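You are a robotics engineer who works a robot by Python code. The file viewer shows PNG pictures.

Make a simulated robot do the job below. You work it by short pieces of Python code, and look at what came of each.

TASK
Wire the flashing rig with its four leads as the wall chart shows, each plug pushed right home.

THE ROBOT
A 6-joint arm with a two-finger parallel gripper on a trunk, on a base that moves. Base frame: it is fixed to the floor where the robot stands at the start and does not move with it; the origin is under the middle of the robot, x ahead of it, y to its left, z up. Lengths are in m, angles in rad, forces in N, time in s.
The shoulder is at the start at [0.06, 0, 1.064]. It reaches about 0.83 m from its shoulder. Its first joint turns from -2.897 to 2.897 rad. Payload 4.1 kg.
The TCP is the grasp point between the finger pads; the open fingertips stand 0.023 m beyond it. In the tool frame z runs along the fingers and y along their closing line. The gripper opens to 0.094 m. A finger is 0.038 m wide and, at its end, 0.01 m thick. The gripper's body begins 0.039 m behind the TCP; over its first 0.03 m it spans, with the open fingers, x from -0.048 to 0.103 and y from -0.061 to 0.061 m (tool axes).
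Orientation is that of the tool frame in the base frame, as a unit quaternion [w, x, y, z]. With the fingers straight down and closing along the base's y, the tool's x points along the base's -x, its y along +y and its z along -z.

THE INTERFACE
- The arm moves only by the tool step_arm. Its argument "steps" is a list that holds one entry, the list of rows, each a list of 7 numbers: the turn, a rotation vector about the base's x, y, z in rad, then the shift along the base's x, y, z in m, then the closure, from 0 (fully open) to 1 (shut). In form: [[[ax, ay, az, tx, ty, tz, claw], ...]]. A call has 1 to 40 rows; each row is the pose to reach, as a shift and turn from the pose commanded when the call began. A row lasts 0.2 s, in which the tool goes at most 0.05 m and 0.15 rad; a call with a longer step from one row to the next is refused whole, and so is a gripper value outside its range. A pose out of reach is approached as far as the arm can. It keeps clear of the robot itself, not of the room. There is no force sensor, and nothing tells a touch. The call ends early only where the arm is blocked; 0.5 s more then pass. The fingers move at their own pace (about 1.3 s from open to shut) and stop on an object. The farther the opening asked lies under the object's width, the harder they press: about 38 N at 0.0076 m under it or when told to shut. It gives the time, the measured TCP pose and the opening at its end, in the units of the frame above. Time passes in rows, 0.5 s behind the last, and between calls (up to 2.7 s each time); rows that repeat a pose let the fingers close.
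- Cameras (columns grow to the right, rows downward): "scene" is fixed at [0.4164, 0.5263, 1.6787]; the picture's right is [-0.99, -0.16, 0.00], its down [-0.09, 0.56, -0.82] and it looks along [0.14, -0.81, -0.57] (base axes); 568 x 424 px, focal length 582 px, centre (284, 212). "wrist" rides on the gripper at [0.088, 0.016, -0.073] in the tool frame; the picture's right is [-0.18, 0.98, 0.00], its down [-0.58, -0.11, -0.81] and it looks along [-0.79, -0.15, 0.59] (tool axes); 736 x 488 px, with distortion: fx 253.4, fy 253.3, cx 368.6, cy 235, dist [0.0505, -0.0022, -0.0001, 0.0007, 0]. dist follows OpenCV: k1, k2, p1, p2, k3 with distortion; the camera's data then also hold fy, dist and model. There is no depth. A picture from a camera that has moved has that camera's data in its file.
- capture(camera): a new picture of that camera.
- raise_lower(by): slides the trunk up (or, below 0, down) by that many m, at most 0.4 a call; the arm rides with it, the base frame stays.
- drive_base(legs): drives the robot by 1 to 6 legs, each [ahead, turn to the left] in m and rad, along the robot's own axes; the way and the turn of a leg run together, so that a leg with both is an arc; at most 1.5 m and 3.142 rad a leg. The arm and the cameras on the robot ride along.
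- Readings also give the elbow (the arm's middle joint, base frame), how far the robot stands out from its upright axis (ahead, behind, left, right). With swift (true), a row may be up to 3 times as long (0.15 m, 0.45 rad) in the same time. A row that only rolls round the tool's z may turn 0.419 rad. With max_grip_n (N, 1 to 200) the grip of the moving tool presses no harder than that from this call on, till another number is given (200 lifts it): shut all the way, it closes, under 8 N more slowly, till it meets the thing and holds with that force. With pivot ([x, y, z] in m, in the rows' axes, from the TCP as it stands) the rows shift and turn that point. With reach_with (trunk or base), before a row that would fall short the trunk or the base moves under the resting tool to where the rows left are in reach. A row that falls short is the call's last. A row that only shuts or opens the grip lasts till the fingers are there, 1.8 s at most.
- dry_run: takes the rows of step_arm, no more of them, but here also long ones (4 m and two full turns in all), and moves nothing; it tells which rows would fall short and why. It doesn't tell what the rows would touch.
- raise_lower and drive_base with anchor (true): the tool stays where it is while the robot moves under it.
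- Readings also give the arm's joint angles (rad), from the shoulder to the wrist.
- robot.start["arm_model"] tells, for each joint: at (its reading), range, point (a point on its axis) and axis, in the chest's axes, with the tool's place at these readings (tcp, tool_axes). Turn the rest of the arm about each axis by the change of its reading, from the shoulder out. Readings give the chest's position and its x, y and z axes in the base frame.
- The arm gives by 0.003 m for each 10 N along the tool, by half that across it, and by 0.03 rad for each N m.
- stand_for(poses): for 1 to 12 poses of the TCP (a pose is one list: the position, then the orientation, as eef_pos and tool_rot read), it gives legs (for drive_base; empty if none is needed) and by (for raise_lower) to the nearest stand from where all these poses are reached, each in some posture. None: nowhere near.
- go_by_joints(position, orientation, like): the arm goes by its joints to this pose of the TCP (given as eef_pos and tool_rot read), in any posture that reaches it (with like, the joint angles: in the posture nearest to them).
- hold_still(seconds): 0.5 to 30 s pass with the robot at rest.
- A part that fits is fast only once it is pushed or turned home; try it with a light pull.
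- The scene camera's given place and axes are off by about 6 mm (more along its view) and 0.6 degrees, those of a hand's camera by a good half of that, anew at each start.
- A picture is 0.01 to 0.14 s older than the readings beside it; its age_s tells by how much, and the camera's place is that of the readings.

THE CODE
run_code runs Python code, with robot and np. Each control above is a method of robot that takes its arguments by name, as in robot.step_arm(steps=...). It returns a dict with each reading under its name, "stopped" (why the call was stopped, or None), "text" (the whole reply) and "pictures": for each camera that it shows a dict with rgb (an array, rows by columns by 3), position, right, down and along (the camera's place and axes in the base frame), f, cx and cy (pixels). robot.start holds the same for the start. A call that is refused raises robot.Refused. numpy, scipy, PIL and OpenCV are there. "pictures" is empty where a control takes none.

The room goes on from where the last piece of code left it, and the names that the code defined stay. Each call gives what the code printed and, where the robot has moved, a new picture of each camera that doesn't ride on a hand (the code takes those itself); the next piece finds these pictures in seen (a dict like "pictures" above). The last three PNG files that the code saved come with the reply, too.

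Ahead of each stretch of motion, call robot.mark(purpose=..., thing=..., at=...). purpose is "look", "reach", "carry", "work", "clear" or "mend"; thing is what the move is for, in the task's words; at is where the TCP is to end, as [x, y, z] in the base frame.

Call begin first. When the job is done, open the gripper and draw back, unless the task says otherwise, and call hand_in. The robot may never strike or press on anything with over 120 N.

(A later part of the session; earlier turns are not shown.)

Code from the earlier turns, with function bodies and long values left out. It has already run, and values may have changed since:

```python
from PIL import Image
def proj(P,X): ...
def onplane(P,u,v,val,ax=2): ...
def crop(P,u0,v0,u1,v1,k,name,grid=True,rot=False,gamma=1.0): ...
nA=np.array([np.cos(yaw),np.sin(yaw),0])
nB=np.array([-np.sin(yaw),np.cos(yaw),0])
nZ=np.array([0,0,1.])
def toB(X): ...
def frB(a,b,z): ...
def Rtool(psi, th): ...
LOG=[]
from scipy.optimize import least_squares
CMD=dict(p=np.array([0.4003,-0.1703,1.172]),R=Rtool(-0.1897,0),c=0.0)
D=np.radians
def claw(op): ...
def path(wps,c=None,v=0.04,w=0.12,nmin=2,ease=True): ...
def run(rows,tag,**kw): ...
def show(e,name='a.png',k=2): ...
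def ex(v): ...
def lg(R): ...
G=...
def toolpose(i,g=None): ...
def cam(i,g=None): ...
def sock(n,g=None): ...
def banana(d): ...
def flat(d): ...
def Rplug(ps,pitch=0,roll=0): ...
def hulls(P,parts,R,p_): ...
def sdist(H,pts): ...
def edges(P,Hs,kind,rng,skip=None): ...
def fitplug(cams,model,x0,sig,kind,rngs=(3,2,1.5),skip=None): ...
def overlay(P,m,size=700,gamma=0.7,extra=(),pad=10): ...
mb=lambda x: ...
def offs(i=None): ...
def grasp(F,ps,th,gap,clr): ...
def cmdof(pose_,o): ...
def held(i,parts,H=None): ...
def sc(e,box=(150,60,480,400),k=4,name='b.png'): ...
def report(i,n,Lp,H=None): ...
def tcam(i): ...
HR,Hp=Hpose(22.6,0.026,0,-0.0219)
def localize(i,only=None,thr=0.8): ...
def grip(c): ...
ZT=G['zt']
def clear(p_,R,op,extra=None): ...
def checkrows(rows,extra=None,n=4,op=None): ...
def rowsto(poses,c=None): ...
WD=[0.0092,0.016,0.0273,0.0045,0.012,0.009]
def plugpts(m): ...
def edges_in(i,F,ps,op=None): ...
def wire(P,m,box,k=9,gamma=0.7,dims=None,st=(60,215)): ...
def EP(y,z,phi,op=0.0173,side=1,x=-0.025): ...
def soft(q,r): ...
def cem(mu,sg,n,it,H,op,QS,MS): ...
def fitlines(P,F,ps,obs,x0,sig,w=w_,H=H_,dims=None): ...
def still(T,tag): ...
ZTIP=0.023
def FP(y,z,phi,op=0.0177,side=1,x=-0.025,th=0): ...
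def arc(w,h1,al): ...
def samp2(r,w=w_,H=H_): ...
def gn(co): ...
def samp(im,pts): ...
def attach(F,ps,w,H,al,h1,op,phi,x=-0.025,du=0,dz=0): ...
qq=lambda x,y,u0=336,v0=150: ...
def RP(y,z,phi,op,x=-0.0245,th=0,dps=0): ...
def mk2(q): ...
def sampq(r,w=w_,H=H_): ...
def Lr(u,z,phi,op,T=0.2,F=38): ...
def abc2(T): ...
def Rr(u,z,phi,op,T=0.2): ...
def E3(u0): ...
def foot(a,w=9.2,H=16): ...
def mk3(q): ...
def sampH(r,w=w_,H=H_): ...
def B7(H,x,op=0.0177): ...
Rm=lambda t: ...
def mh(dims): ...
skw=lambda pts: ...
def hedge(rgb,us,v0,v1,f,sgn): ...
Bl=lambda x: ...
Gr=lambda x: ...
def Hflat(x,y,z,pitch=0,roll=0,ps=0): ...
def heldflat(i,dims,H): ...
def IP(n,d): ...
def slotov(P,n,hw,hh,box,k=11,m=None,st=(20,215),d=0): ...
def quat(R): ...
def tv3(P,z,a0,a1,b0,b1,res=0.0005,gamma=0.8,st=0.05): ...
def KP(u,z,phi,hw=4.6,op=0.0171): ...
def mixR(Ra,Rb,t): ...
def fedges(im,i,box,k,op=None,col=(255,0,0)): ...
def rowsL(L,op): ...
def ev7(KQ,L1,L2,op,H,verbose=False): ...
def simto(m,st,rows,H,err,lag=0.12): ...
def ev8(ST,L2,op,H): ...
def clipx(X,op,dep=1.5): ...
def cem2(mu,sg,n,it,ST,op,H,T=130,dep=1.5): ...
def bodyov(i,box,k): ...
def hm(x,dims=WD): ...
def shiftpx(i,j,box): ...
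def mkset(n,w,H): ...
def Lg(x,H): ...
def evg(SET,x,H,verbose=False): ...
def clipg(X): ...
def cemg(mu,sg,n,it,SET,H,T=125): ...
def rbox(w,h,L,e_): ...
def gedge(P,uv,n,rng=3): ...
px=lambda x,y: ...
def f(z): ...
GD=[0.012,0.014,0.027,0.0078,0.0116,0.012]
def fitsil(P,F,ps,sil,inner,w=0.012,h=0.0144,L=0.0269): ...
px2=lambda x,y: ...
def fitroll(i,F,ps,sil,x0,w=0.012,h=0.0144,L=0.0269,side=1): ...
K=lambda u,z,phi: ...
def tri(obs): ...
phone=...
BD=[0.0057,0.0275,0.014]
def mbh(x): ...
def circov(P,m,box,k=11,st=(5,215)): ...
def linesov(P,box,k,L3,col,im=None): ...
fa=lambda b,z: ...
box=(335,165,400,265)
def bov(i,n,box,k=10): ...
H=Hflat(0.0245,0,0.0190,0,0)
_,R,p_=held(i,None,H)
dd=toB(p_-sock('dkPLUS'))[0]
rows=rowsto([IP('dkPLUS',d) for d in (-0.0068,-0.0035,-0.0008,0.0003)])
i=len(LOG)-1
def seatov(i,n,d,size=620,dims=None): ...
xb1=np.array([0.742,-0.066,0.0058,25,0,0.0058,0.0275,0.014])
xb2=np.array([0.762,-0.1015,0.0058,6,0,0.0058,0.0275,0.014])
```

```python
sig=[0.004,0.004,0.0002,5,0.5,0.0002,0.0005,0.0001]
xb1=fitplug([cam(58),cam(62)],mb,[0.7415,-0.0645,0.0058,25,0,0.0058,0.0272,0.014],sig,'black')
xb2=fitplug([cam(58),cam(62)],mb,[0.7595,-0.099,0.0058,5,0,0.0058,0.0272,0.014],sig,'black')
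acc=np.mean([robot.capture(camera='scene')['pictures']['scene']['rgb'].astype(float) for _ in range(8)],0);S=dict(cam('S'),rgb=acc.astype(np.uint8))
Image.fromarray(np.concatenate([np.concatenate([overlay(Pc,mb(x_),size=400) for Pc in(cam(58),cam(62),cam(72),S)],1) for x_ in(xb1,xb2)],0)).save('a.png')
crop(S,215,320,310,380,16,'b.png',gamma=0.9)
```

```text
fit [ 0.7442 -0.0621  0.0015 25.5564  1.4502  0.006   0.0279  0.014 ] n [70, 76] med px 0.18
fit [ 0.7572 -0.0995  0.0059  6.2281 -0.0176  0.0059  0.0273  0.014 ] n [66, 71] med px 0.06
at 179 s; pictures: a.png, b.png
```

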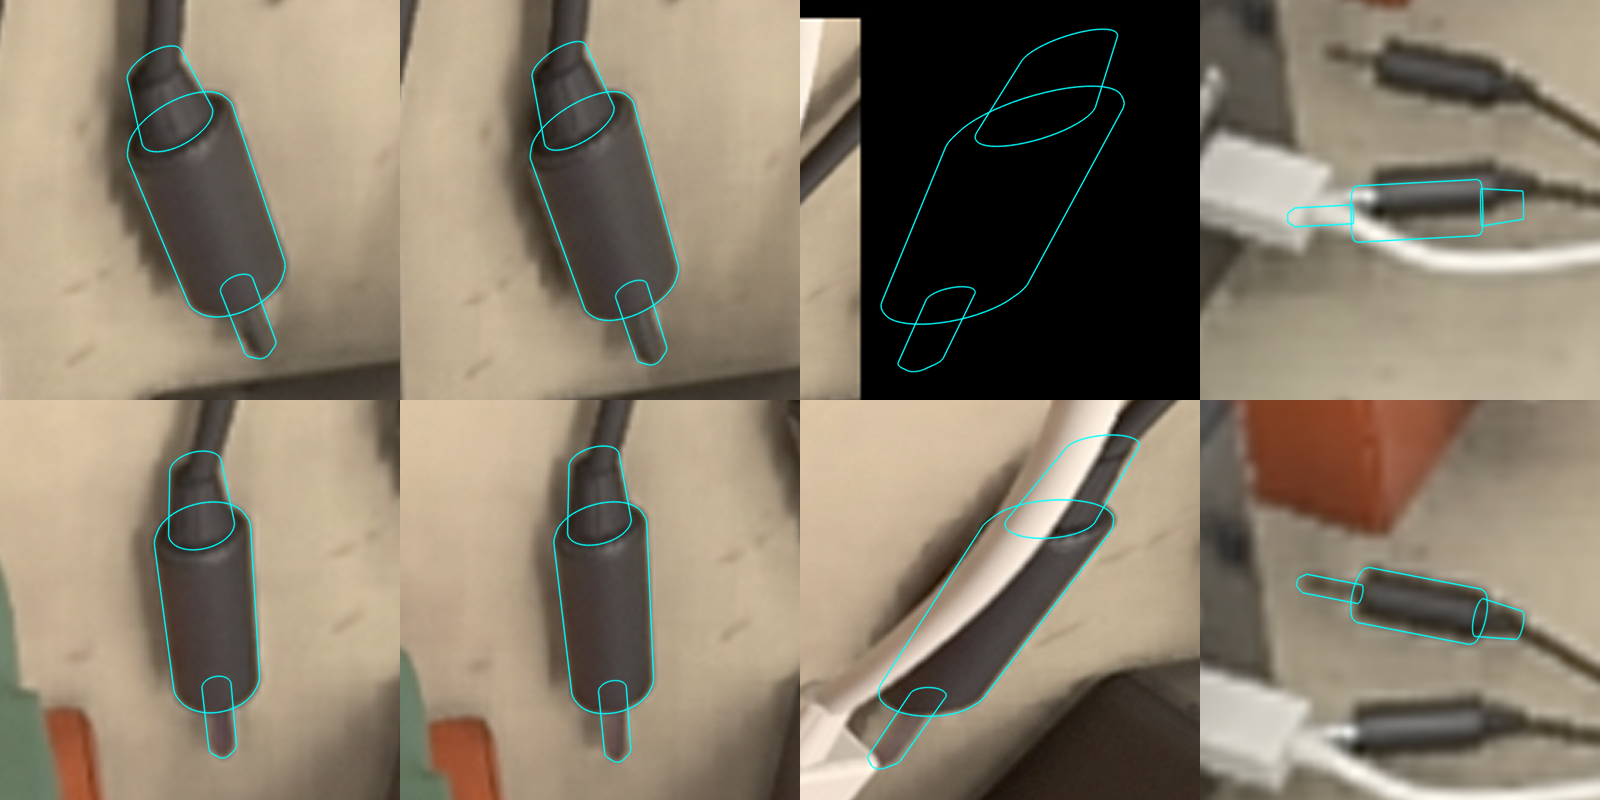

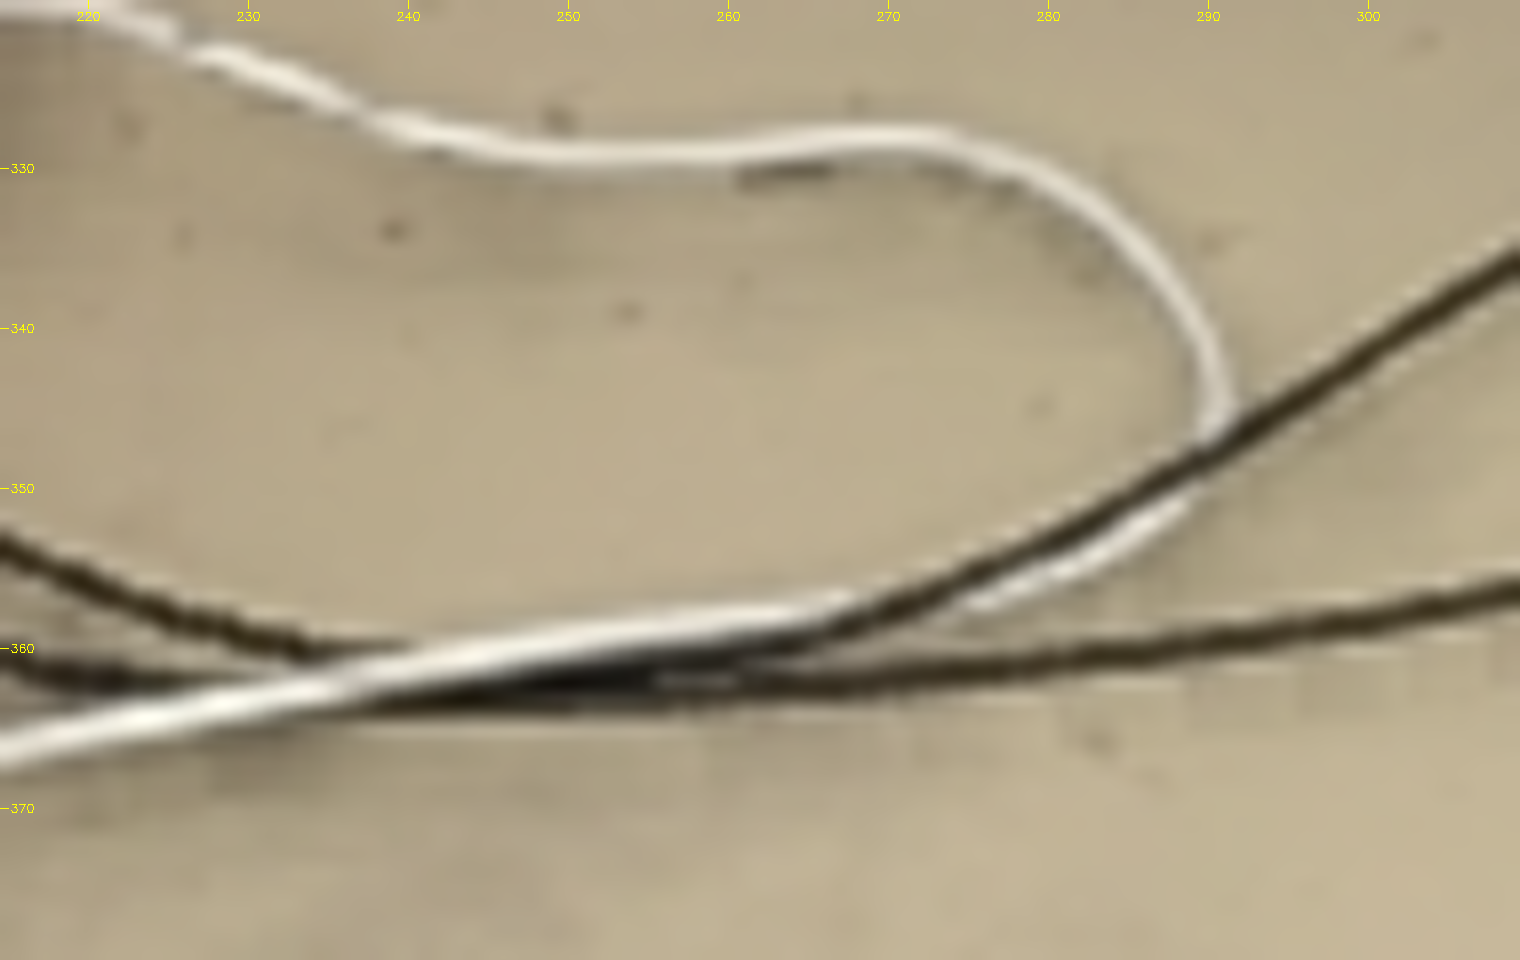

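```python
BD=[0.0059,0.0273,0.014]
xb1=fitplug([cam(58),cam(62)],mb,[0.7400,-0.0660,0.0059,25.5,0]+BD,[0.004,0.004,0.00002,5,0.1,0.00002,0.0002,0.0001],'black')
Fb=frB(xb1[0],xb1[1],ZT+0.0059);psb=float(xb1[3]);o=(frB(-0.0006,-0.0015,0.0),np.eye(3))
g_=grasp(Fb,psb,23.5,0.0012,0.0);tgt=cmdof((g_[0]+nZ*0.016,g_[1]),o);up=(tgt[0]+nZ*0.035-Rplug(psb)[:,0]*0.004,tgt[1])
p0=CMD['p'].copy();R0=CMD['R'].copy();c_open=claw(0.024);c_mid=claw(0.0185)
wplugs=np.r_[plugpts((flat(WD),Rplug(0,0,90),sock('USB'))),plugpts((flat(WD),Rplug(0,0,90),sock('PC'))),plugpts((flat(GD),Rplug(0,0,90),sock('PHONE'))),plugpts((flat(GD),Rplug(0,0,90),sock('DATA')))]
b2pts=plugpts(mb(xb2));EX={'phone':(phone,0),'plugs':(wplugs,0),'b2':(b2pts,0)}
save=dict(CMD);CMD['c']=c_open
wps=[(p0+nZ*0.024-nA*0.008,R0),(frB(0.695,-0.40,0.90),mixR(R0,tgt[1],0.2)),(frB(0.695,-0.16,0.90),mixR(R0,tgt[1],0.85)),up,tgt]
rows=path(wps,v=0.044,w=0.12);rows[:,6]=np.where(np.arange(len(rows))<4,c_open,c_mid)
checkrows(rows,extra=EX,n=7);CMD.update(save)
print(len(rows));print(robot.dry_run(steps=[[[float(v) for v in r_] for r_ in rows]])['text'][:200])
print(sorted([(round(1000*v,1),k_) for k_,v in clear(*g_,0.0185,EX).items()])[:7])
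```

```text
fit [ 0.7408 -0.0655  0.0059 26.1517  0.0155  0.0071  0.0273  0.014 ] n [92, 86] med px 0.34
clearance mm [(('fingers', 'plugs'), 7.2), (('fingers', 'dock'), 8.5), (('fingers', 'b2'), 9.5), (('rail', 'flash'), 11.9), (('fingers', 'bench'), 16.0), (('fingers', 'comp'), 16.4), (('block', 'comp'), 18.2)]
14
every row is in reach
[(0.0, ('fingers', 'bench')), (3.6, ('fingers', 'b2')), (11.7, ('rail', 'flash')), (13.4, ('fingers', 'plugs')), (17.6, ('fingers', 'comp')), (18.5, ('block', 'comp')), (20.0, ('rail', 'plugs'))]
at 179 s; pictures: scene
```

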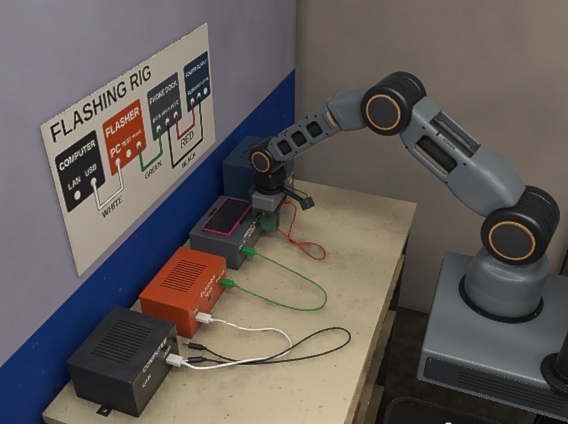

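```python
robot.mark(purpose='clear',thing='red lead plug in DOCK PLUS',at=[float(v) for v in wps[0][0]])
e=run([grip(c_open)()],'r1 release')
assert e['r']['opening']>0.020
robot.mark(purpose='reach',thing='black lead, first plug',at=[float(v) for v in g_[0]])
e=run(rows,'pre b1');i=len(LOG)-1;localize(i,['TEST']);edges_in(i,Fb,psb)
show(e);x_=np.r_[xb1[:5],BD];Image.fromarray(np.concatenate([overlay(cam(i),mb(x_)),overlay(cam(i),mb(xb2))],1)).save('b.png')
```

```text
97 r1 release rows 1 t 180.2 stopped None cmd [ 0.7341 -0.4806  0.86  ] err mm [-0.2 -2.2 -0.1] rot mrad [ 3.  -2.  -0.3] open 0.0246 trunk [-0.492, 0.098]
98 pre b1 rows 14 t 183.4 stopped None cmd [ 0.7164 -0.0763  0.8455] err mm [-1.  -0.1  1. ] rot mrad [-0.2  1.5 -2. ] open 0.0184 trunk [-0.492, 0.098]
loc 98 specks 3 ['TEST'] corr [-0.3 -0.2 -0.6 -0.4 -0.1  0.1] med px 0.08
left [array([-0.68, 10.31, 31.62]), array([-20.87,  10.38,  22.86])]
right [array([-0.74, -8.09, 31.6 ]), array([-20.92,  -8.02,  22.85])]
at 183 s; pictures: scene, a.png, b.png
```

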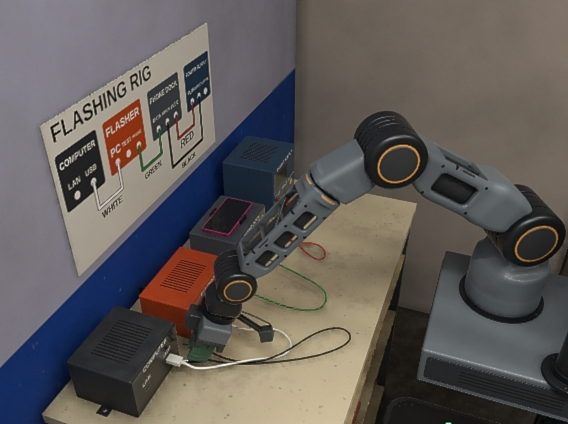

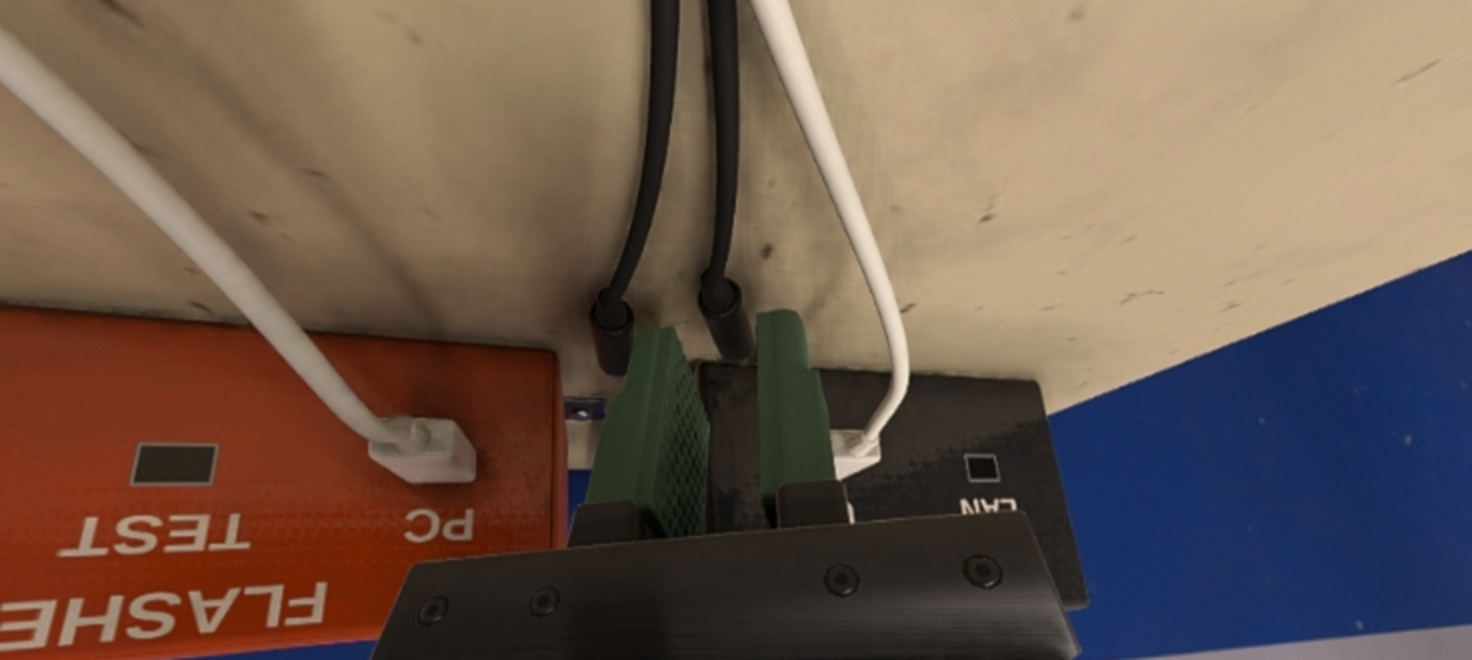

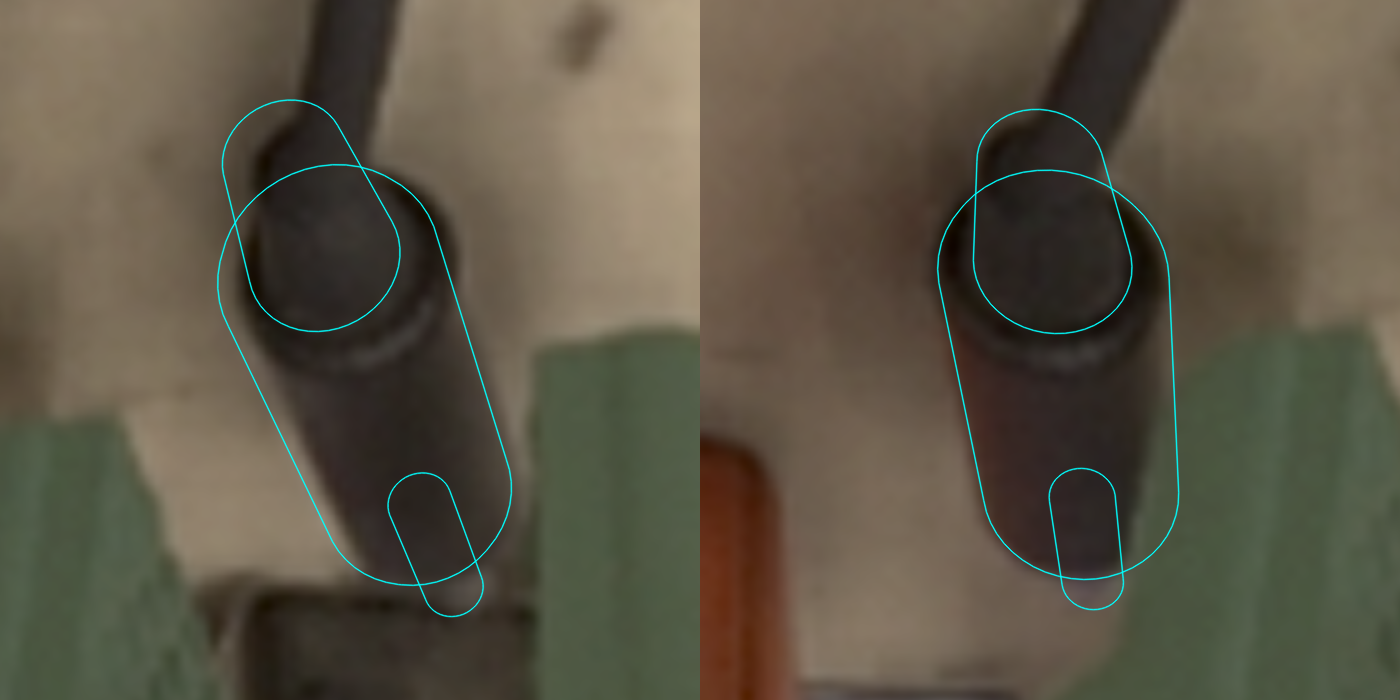

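```python
def fitplug2(cams,skips,model,x0,sig,kind,rngs=(2,1.5,1.2)):
    x0=np.array(x0,float);sig=np.array(sig,float);x=x0.copy()
    for rng in rngs:
        E=[edges(P,hulls(P,*model(x)),kind,rng,sk) for P,sk in zip(cams,skips)]
        def f(z):
            m=model(x0+z*sig);return np.concatenate([sdist(hulls(P,m[0][:1],m[1],m[2])[0],e_)/0.4 for P,e_ in zip(cams,E)]+[z])
        so=least_squares(f,(x-x0)/sig,loss='soft_l1');x=x0+so.x*sig
    print('fit',np.round(x,4),[len(e_) for e_ in E],round(float(np.median(np.abs(so.fun))*0.4),2));return x
x0=np.r_[0.7402,-0.0646,0.0059,25.6,0,BD]
def leftskip(P):
    a_,b_=proj(P,mb(x0)[2]),proj(P,mb(x0)[2]-mb(x0)[1][:,0]*0.027);d=(a_-b_)/np.linalg.norm(a_-b_)
    return lambda U:np.cross(d,U-b_)>4
xb1=fitplug2([cam(58),cam(62),cam(98)],[leftskip(cam(58)),leftskip(cam(62)),lambda U:U[:,1]>174],mb,x0,[0.003,0.003,1e-6,3,0.01,1e-6,1e-5,1e-6],'black')
Image.fromarray(np.concatenate([overlay(cam(j),mb(xb1),size=550) for j in(58,62,98)],1)).save('b.png')
Fb=frB(xb1[0],xb1[1],ZT+0.0059);psb=float(xb1[3]);edges_in(98,Fb,psb)
# b2's cord near the right finger
for u,v in((307,141),(314,127),(321,110)): X=onplane(cam(98),u,v,ZT+0.004);print(np.round(1000*(Rplug(psb).T@(X-Fb)),1))
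```

```text
fit [ 0.7408 -0.0643  0.0059 25.9176 -0.0011  0.0059  0.0273  0.014 ] [43, 60, 52] 0.21
left [array([-1.3 ,  9.26, 31.62]), array([-21.49,   9.24,  22.86])]
right [array([-1.28, -9.14, 31.6 ]), array([-21.46,  -9.16,  22.85])]
[-37.  -24.3  -1.9]
[-46.1 -17.1  -1.9]
[-55.4 -10.3  -1.9]
at 183 s; pictures: b.png
```

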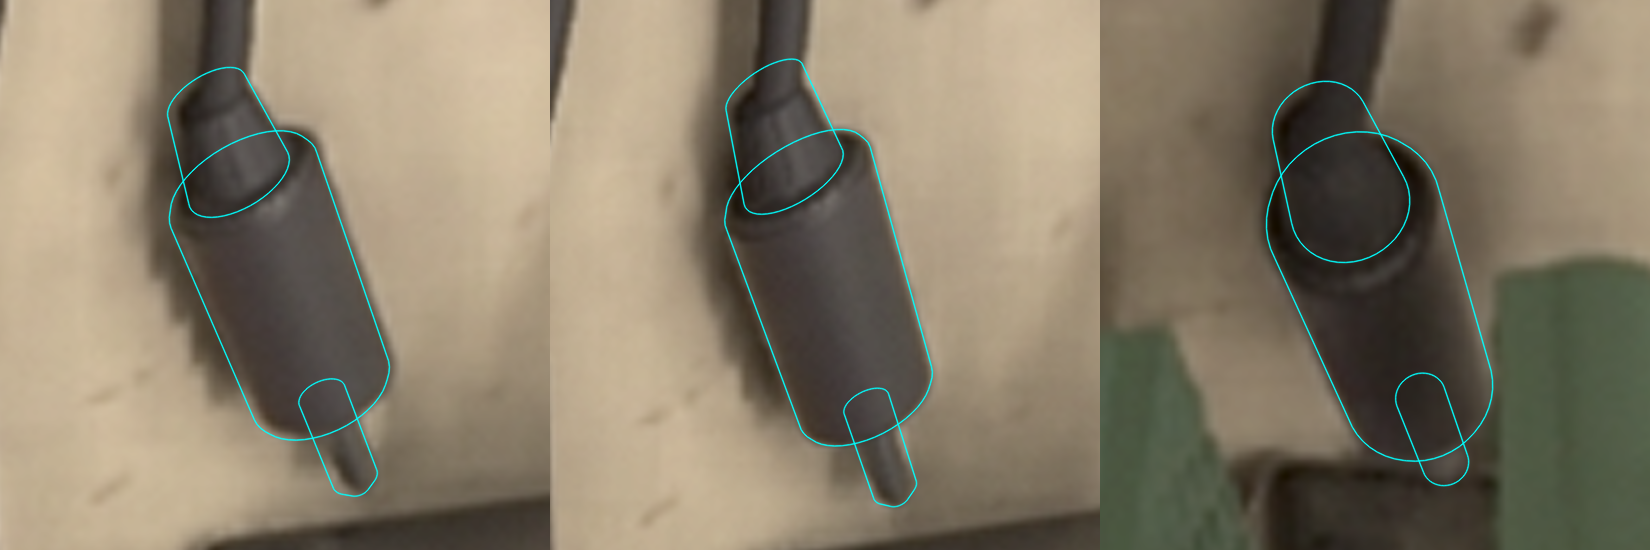

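```python
o=offs(98);g_=grasp(Fb,psb,23.5,0.0012,0.0001);tgt=cmdof(g_,o)
rows=path([tgt],v=0.006,nmin=3);print(len(rows))
e=run(rows,'at b1');i=len(LOG)-1;localize(i,['TEST']);edges_in(i,Fb,psb)
R,p_=toolpose(i);print('rear corner z',[round(1000*((p_+R@np.array([0.019,s_*0.009,ZTIP]))[2]-ZT),2) for s_ in(1,-1)])
show(e);Image.fromarray(np.concatenate([overlay(cam(i),mb(xb1)),overlay(cam(i),mb(xb2))],1)).save('b.png')
```

```text
4
99 at b1 rows 4 t 184.5 stopped None cmd [ 0.7165 -0.0762  0.8291] err mm [-0.3 -1.5  0.1] rot mrad [ 0.3  2.9 -0.7] open 0.0184 trunk [-0.492, 0.098]
loc 99 specks 0 ['TEST'] corr [ 0.3  0.  -0.3 -0.3 -0.3 -0.4] med px 0.01
left [array([-1.77,  8.77, 14.91]), array([-21.95,   8.77,   6.16])]
right [array([-1.75, -9.63, 14.87]), array([-21.93,  -9.63,   6.12])]
rear corner z [np.float64(-0.21), np.float64(-0.24)]
at 185 s; pictures: scene, a.png, b.png
```

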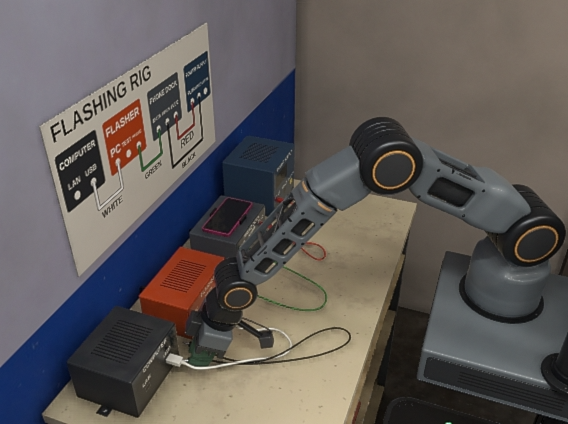

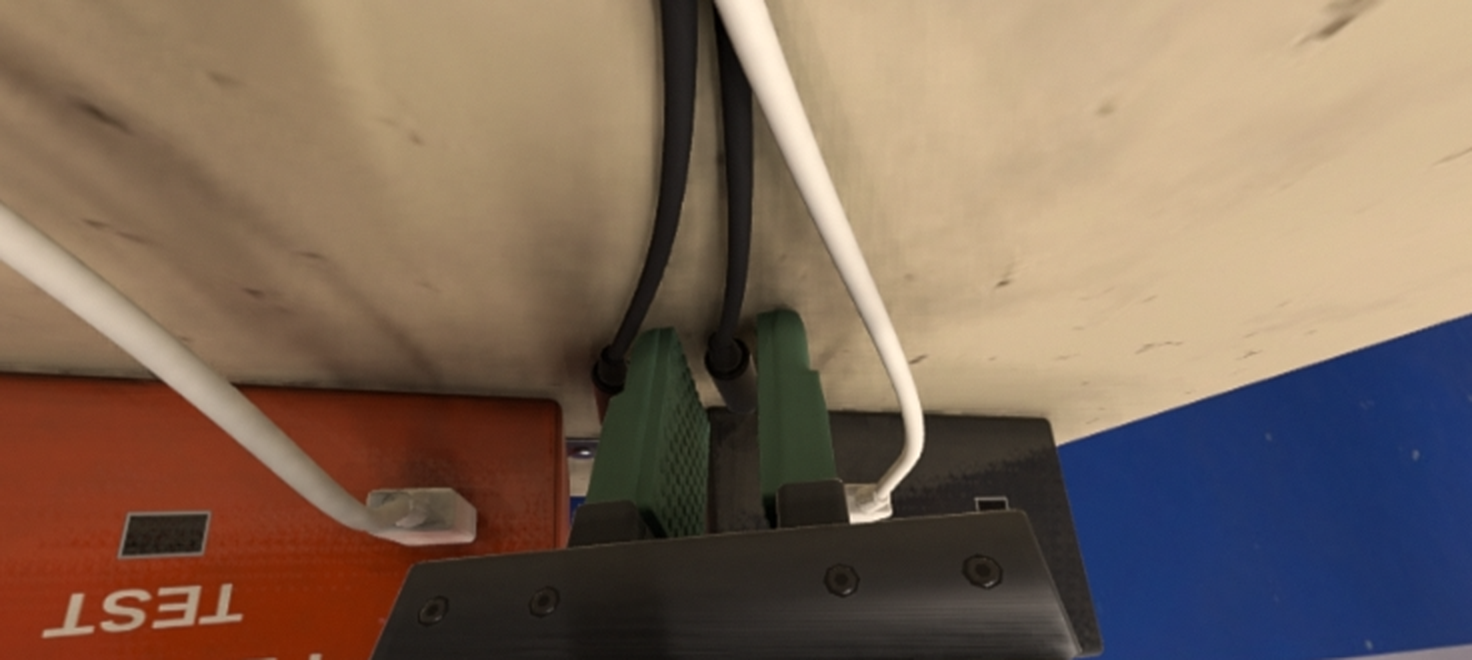

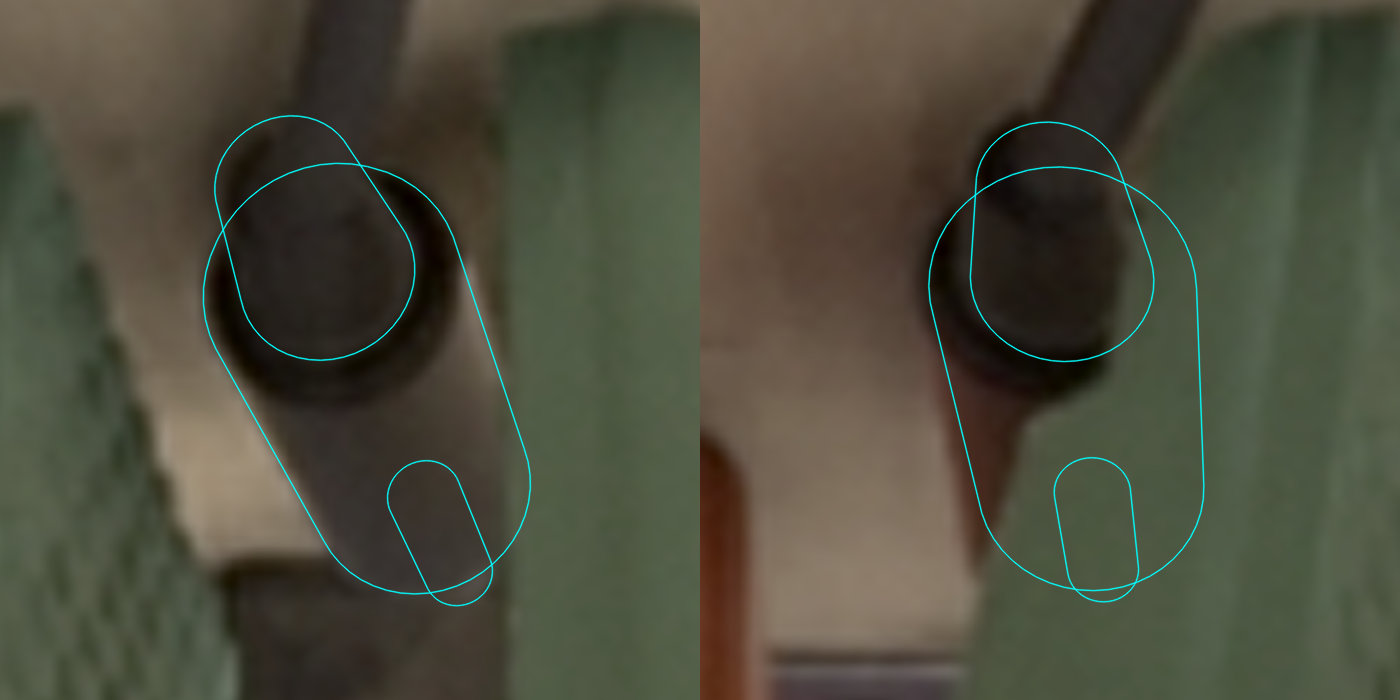

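```python
d_=Rplug(psb)[:,0]*0.001+nZ*0.0001
rows=np.array([np.r_[0,0,0,d_,CMD['c']],np.r_[0,0,0,d_,1.0],np.r_[0,0,0,d_,1.0]])
e=run(rows,'grip b1');i=len(LOG)-1;localize(i,['TEST']);edges_in(i,Fb,psb)
R,p_=toolpose(i);print(np.round(1000*(Rplug(psb).T@(Fb-p_)),2),np.round(np.degrees(lg(Rplug(psb).T@R@Rtool(0,D(23.5)).T)),2))
box=(340,155,390,225)
def mbl(th,x,y,z,pitch=0,ps=0):
    B=Rtool(0,D(th)).T;return B@ex([0,0,D(ps)])@ex([0,D(pitch),0]),B@np.array([x,y,-z])
Hb=mbl(23.5,0.0274,0,0.0228)
Image.fromarray(np.concatenate([circov(tcam(4),(banana(BD),HR,Hp),box,k=12,st=(0,150)),wire(tcam(i),None,box,k=12,st=(0,150)),circov(tcam(i),(banana(BD),*Hb),box,k=12,st=(0,150))],1)).save('b.png')
```

```text
100 grip b1 rows 3 t 185.7 stopped None cmd [ 0.7174 -0.0758  0.8292] err mm [-0.5 -0.6 -0.8] rot mrad [ 0.3  2.9 -0.7] open 0.0103 trunk [-0.492, 0.098]
loc 100 specks 2 ['TEST'] corr [-0.3 -0.2 -0.3 -0.4 -0.4  0.9] med px 0.04
left [array([-0.6 ,  4.53, 14.59]), array([-20.79,   4.5 ,   5.85])]
right [array([-0.58, -5.77, 14.59]), array([-20.77,  -5.8 ,   5.84])]
[ 27.17   0.67 -22.24] [0.02 0.09 0.09]
at 186 s; pictures: scene, b.png
```

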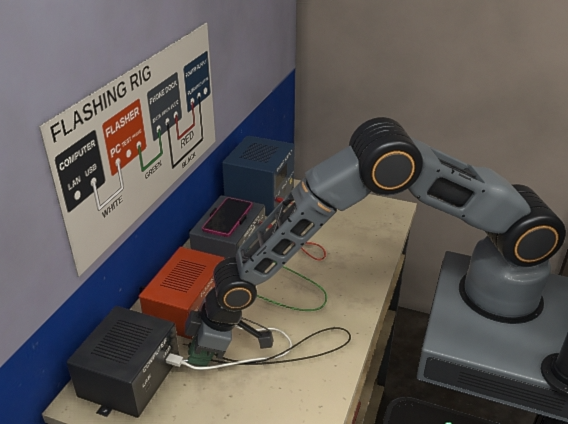

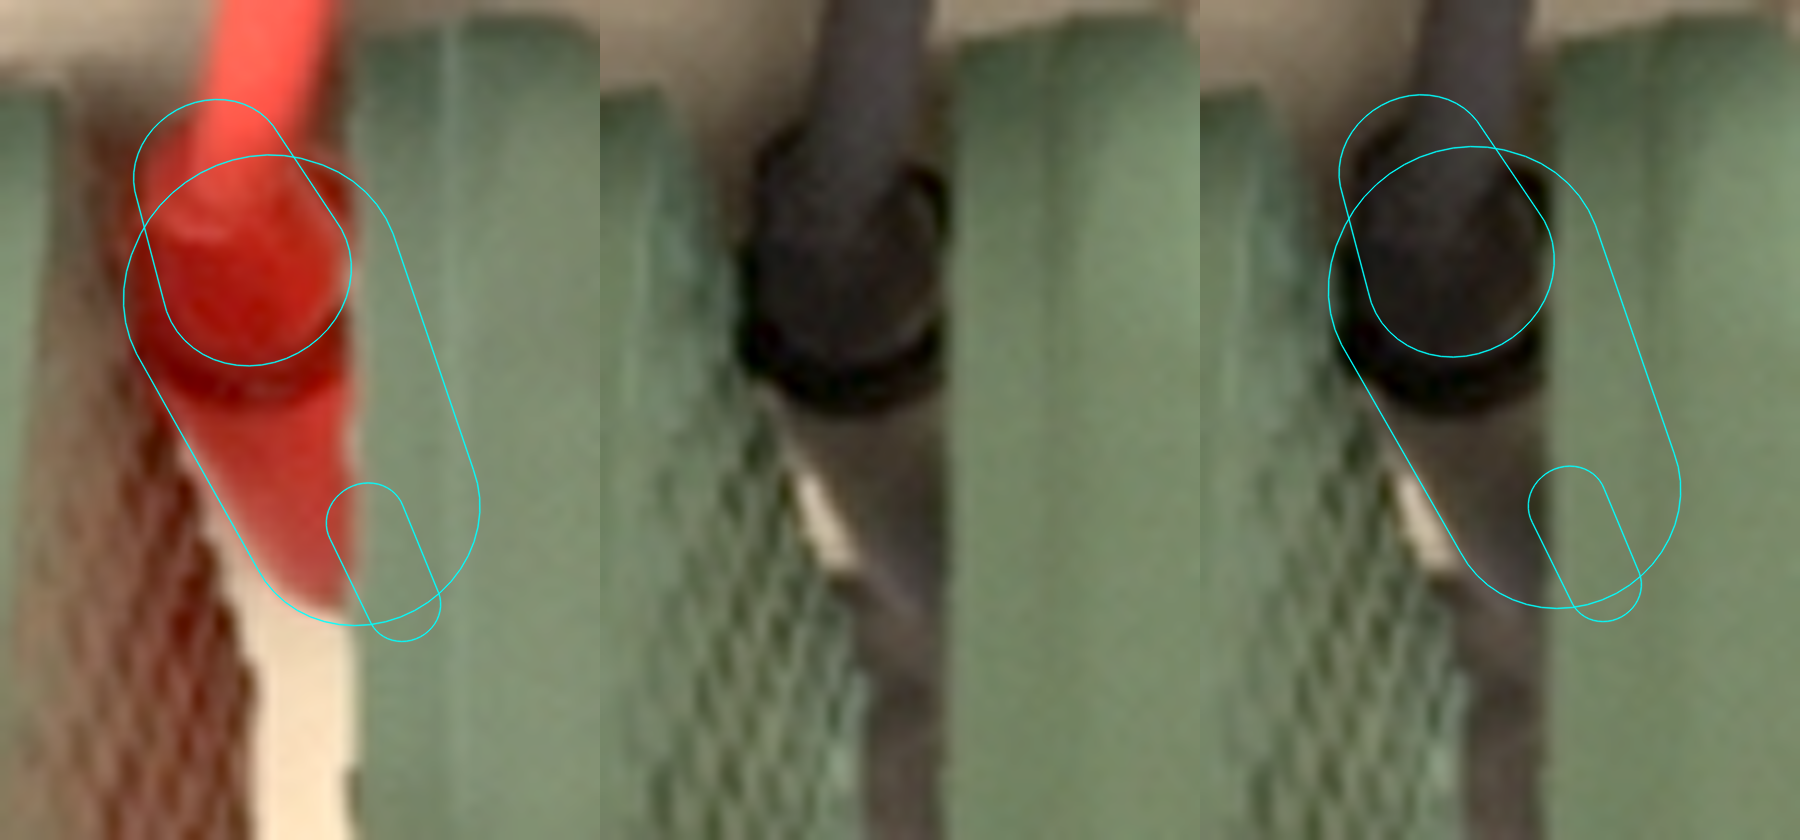

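```python
H=mbl(23.5,0.0273,0,0.0221);dS=nB*0.0;o=(frB(-0.0012,-0.0012,0),np.eye(3))
p0=CMD['p'].copy();R0=CMD['R'].copy();tgt=IP('psMINUS',0.02)
mid=(frB(0.655,-0.47,0.895),tgt[1])
wps=[(p0+nZ*0.03-Rplug(psb)[:,0]*0.012,R0),(frB(0.675,-0.13,0.892),mixR(R0,tgt[1],0.4)),(frB(0.655,-0.28,0.90),tgt[1]),mid]
rows=path(wps,v=0.03,w=0.1);checkrows(rows,extra=EX,op=0.0105,n=6);print(len(rows))
print(robot.dry_run(steps=[[[float(v) for v in r_] for r_ in rows]])['text'][:200])
robot.mark(purpose='carry',thing='black lead plug to SUPPLY MINUS',at=[float(v) for v in tgt[0]])
e=run(rows,'b1 half');i=len(LOG)-1;show(e);sc(e,box=(140,200,400,400),k=5)
```

```text
clearance mm [(('fingers', 'bench'), 9.6), (('fingers', 'b2'), 9.7), (('rail', 'flash'), 13.0), (('fingers', 'plugs'), 13.2), (('fingers', 'comp'), 18.1), (('block', 'comp'), 19.1)]
16
every row is in reach
101 b1 half rows 16 t 189.3 stopped None cmd [ 0.655 -0.47   0.895] err mm [-1.2 -0.7 -0.5] rot mrad [ 9.4 -1.5  2.9] open 0.0103 trunk [-0.492, 0.098]
at 190 s; pictures: scene, a.png, b.png
```

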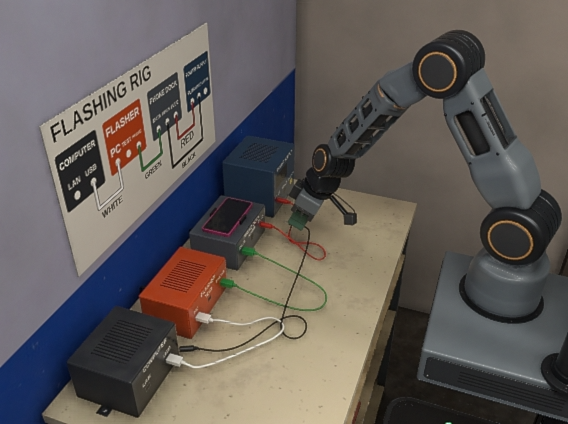

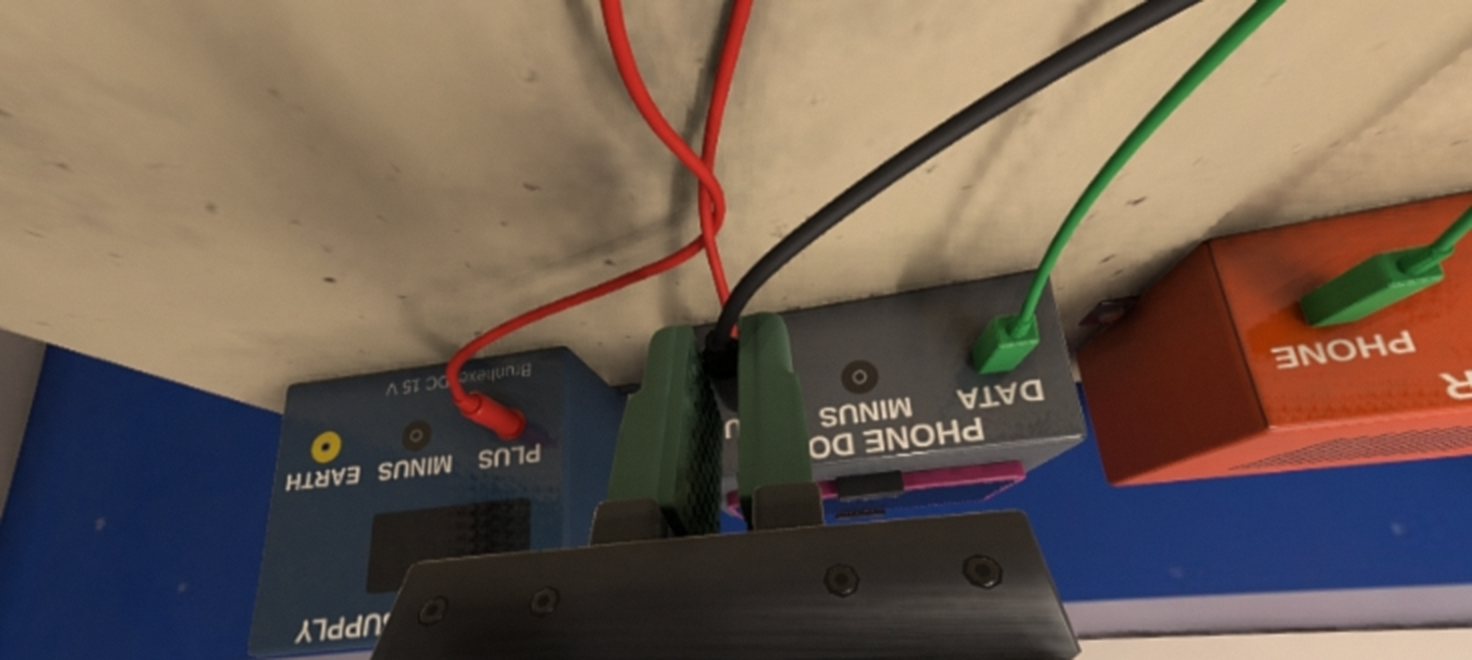

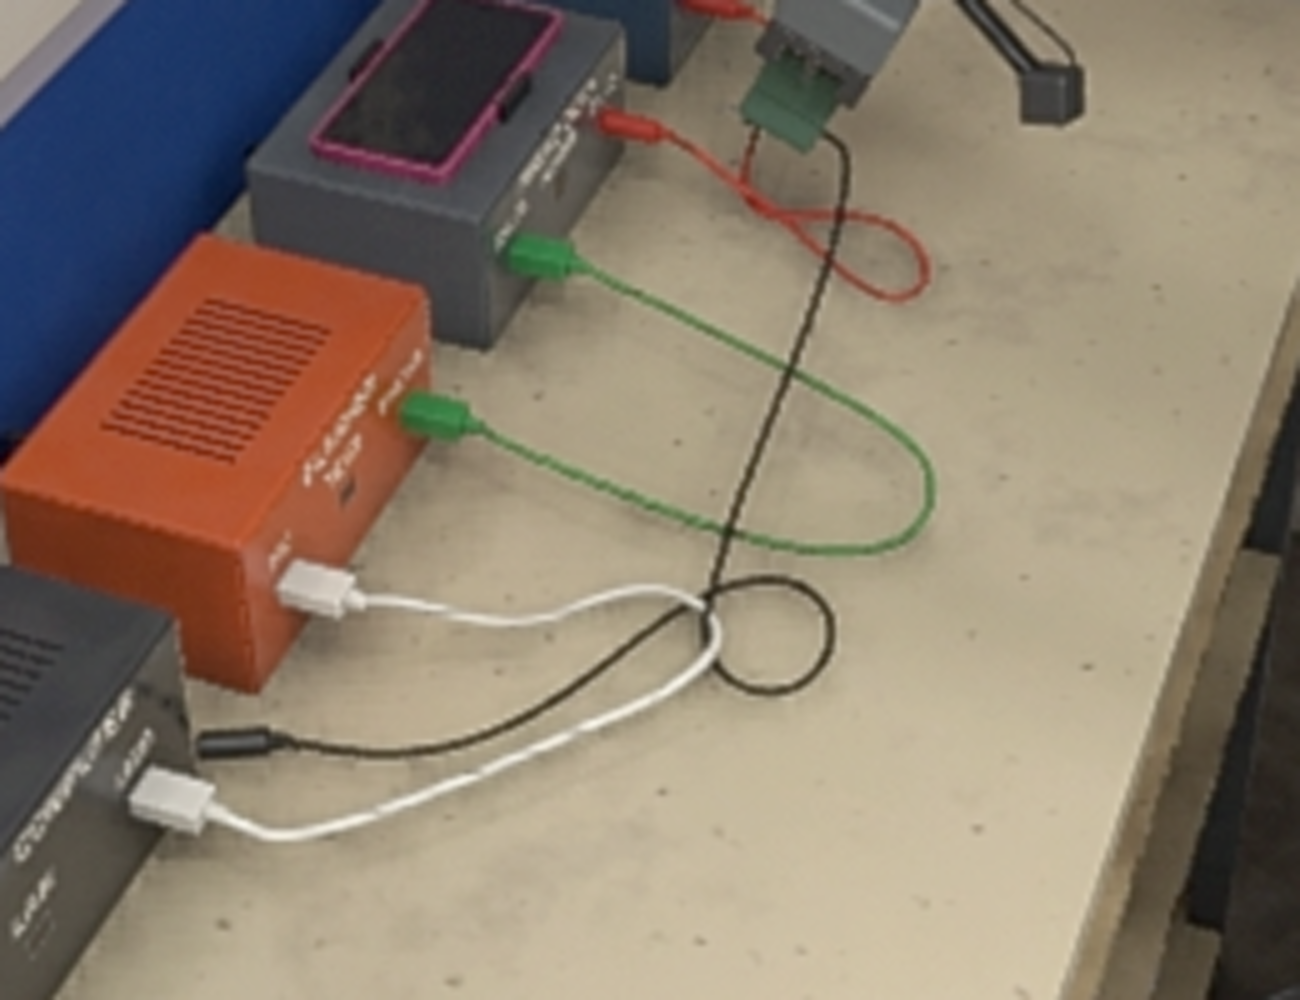

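```python
acc=np.mean([robot.capture(camera='scene')['pictures']['scene']['rgb'].astype(float) for _ in range(8)],0);S=dict(cam('S'),rgb=acc.astype(np.uint8))
crop(S,260,305,315,345,24,'a.png',gamma=0.9)
Image.fromarray(tv3(S,ZT+0.004,0.42,0.80,-0.60,0.02,res=0.0004)).save('b.png')
box=(340,155,390,225)
Image.fromarray(np.concatenate([circov(tcam(100),(banana(BD),*H),box,k=12,st=(0,150)),circov(tcam(101),(banana(BD),*H),box,k=12,st=(0,150))],1)).save('c.png')
```

```text
at 190 s; pictures: a.png, b.png, c.png
```

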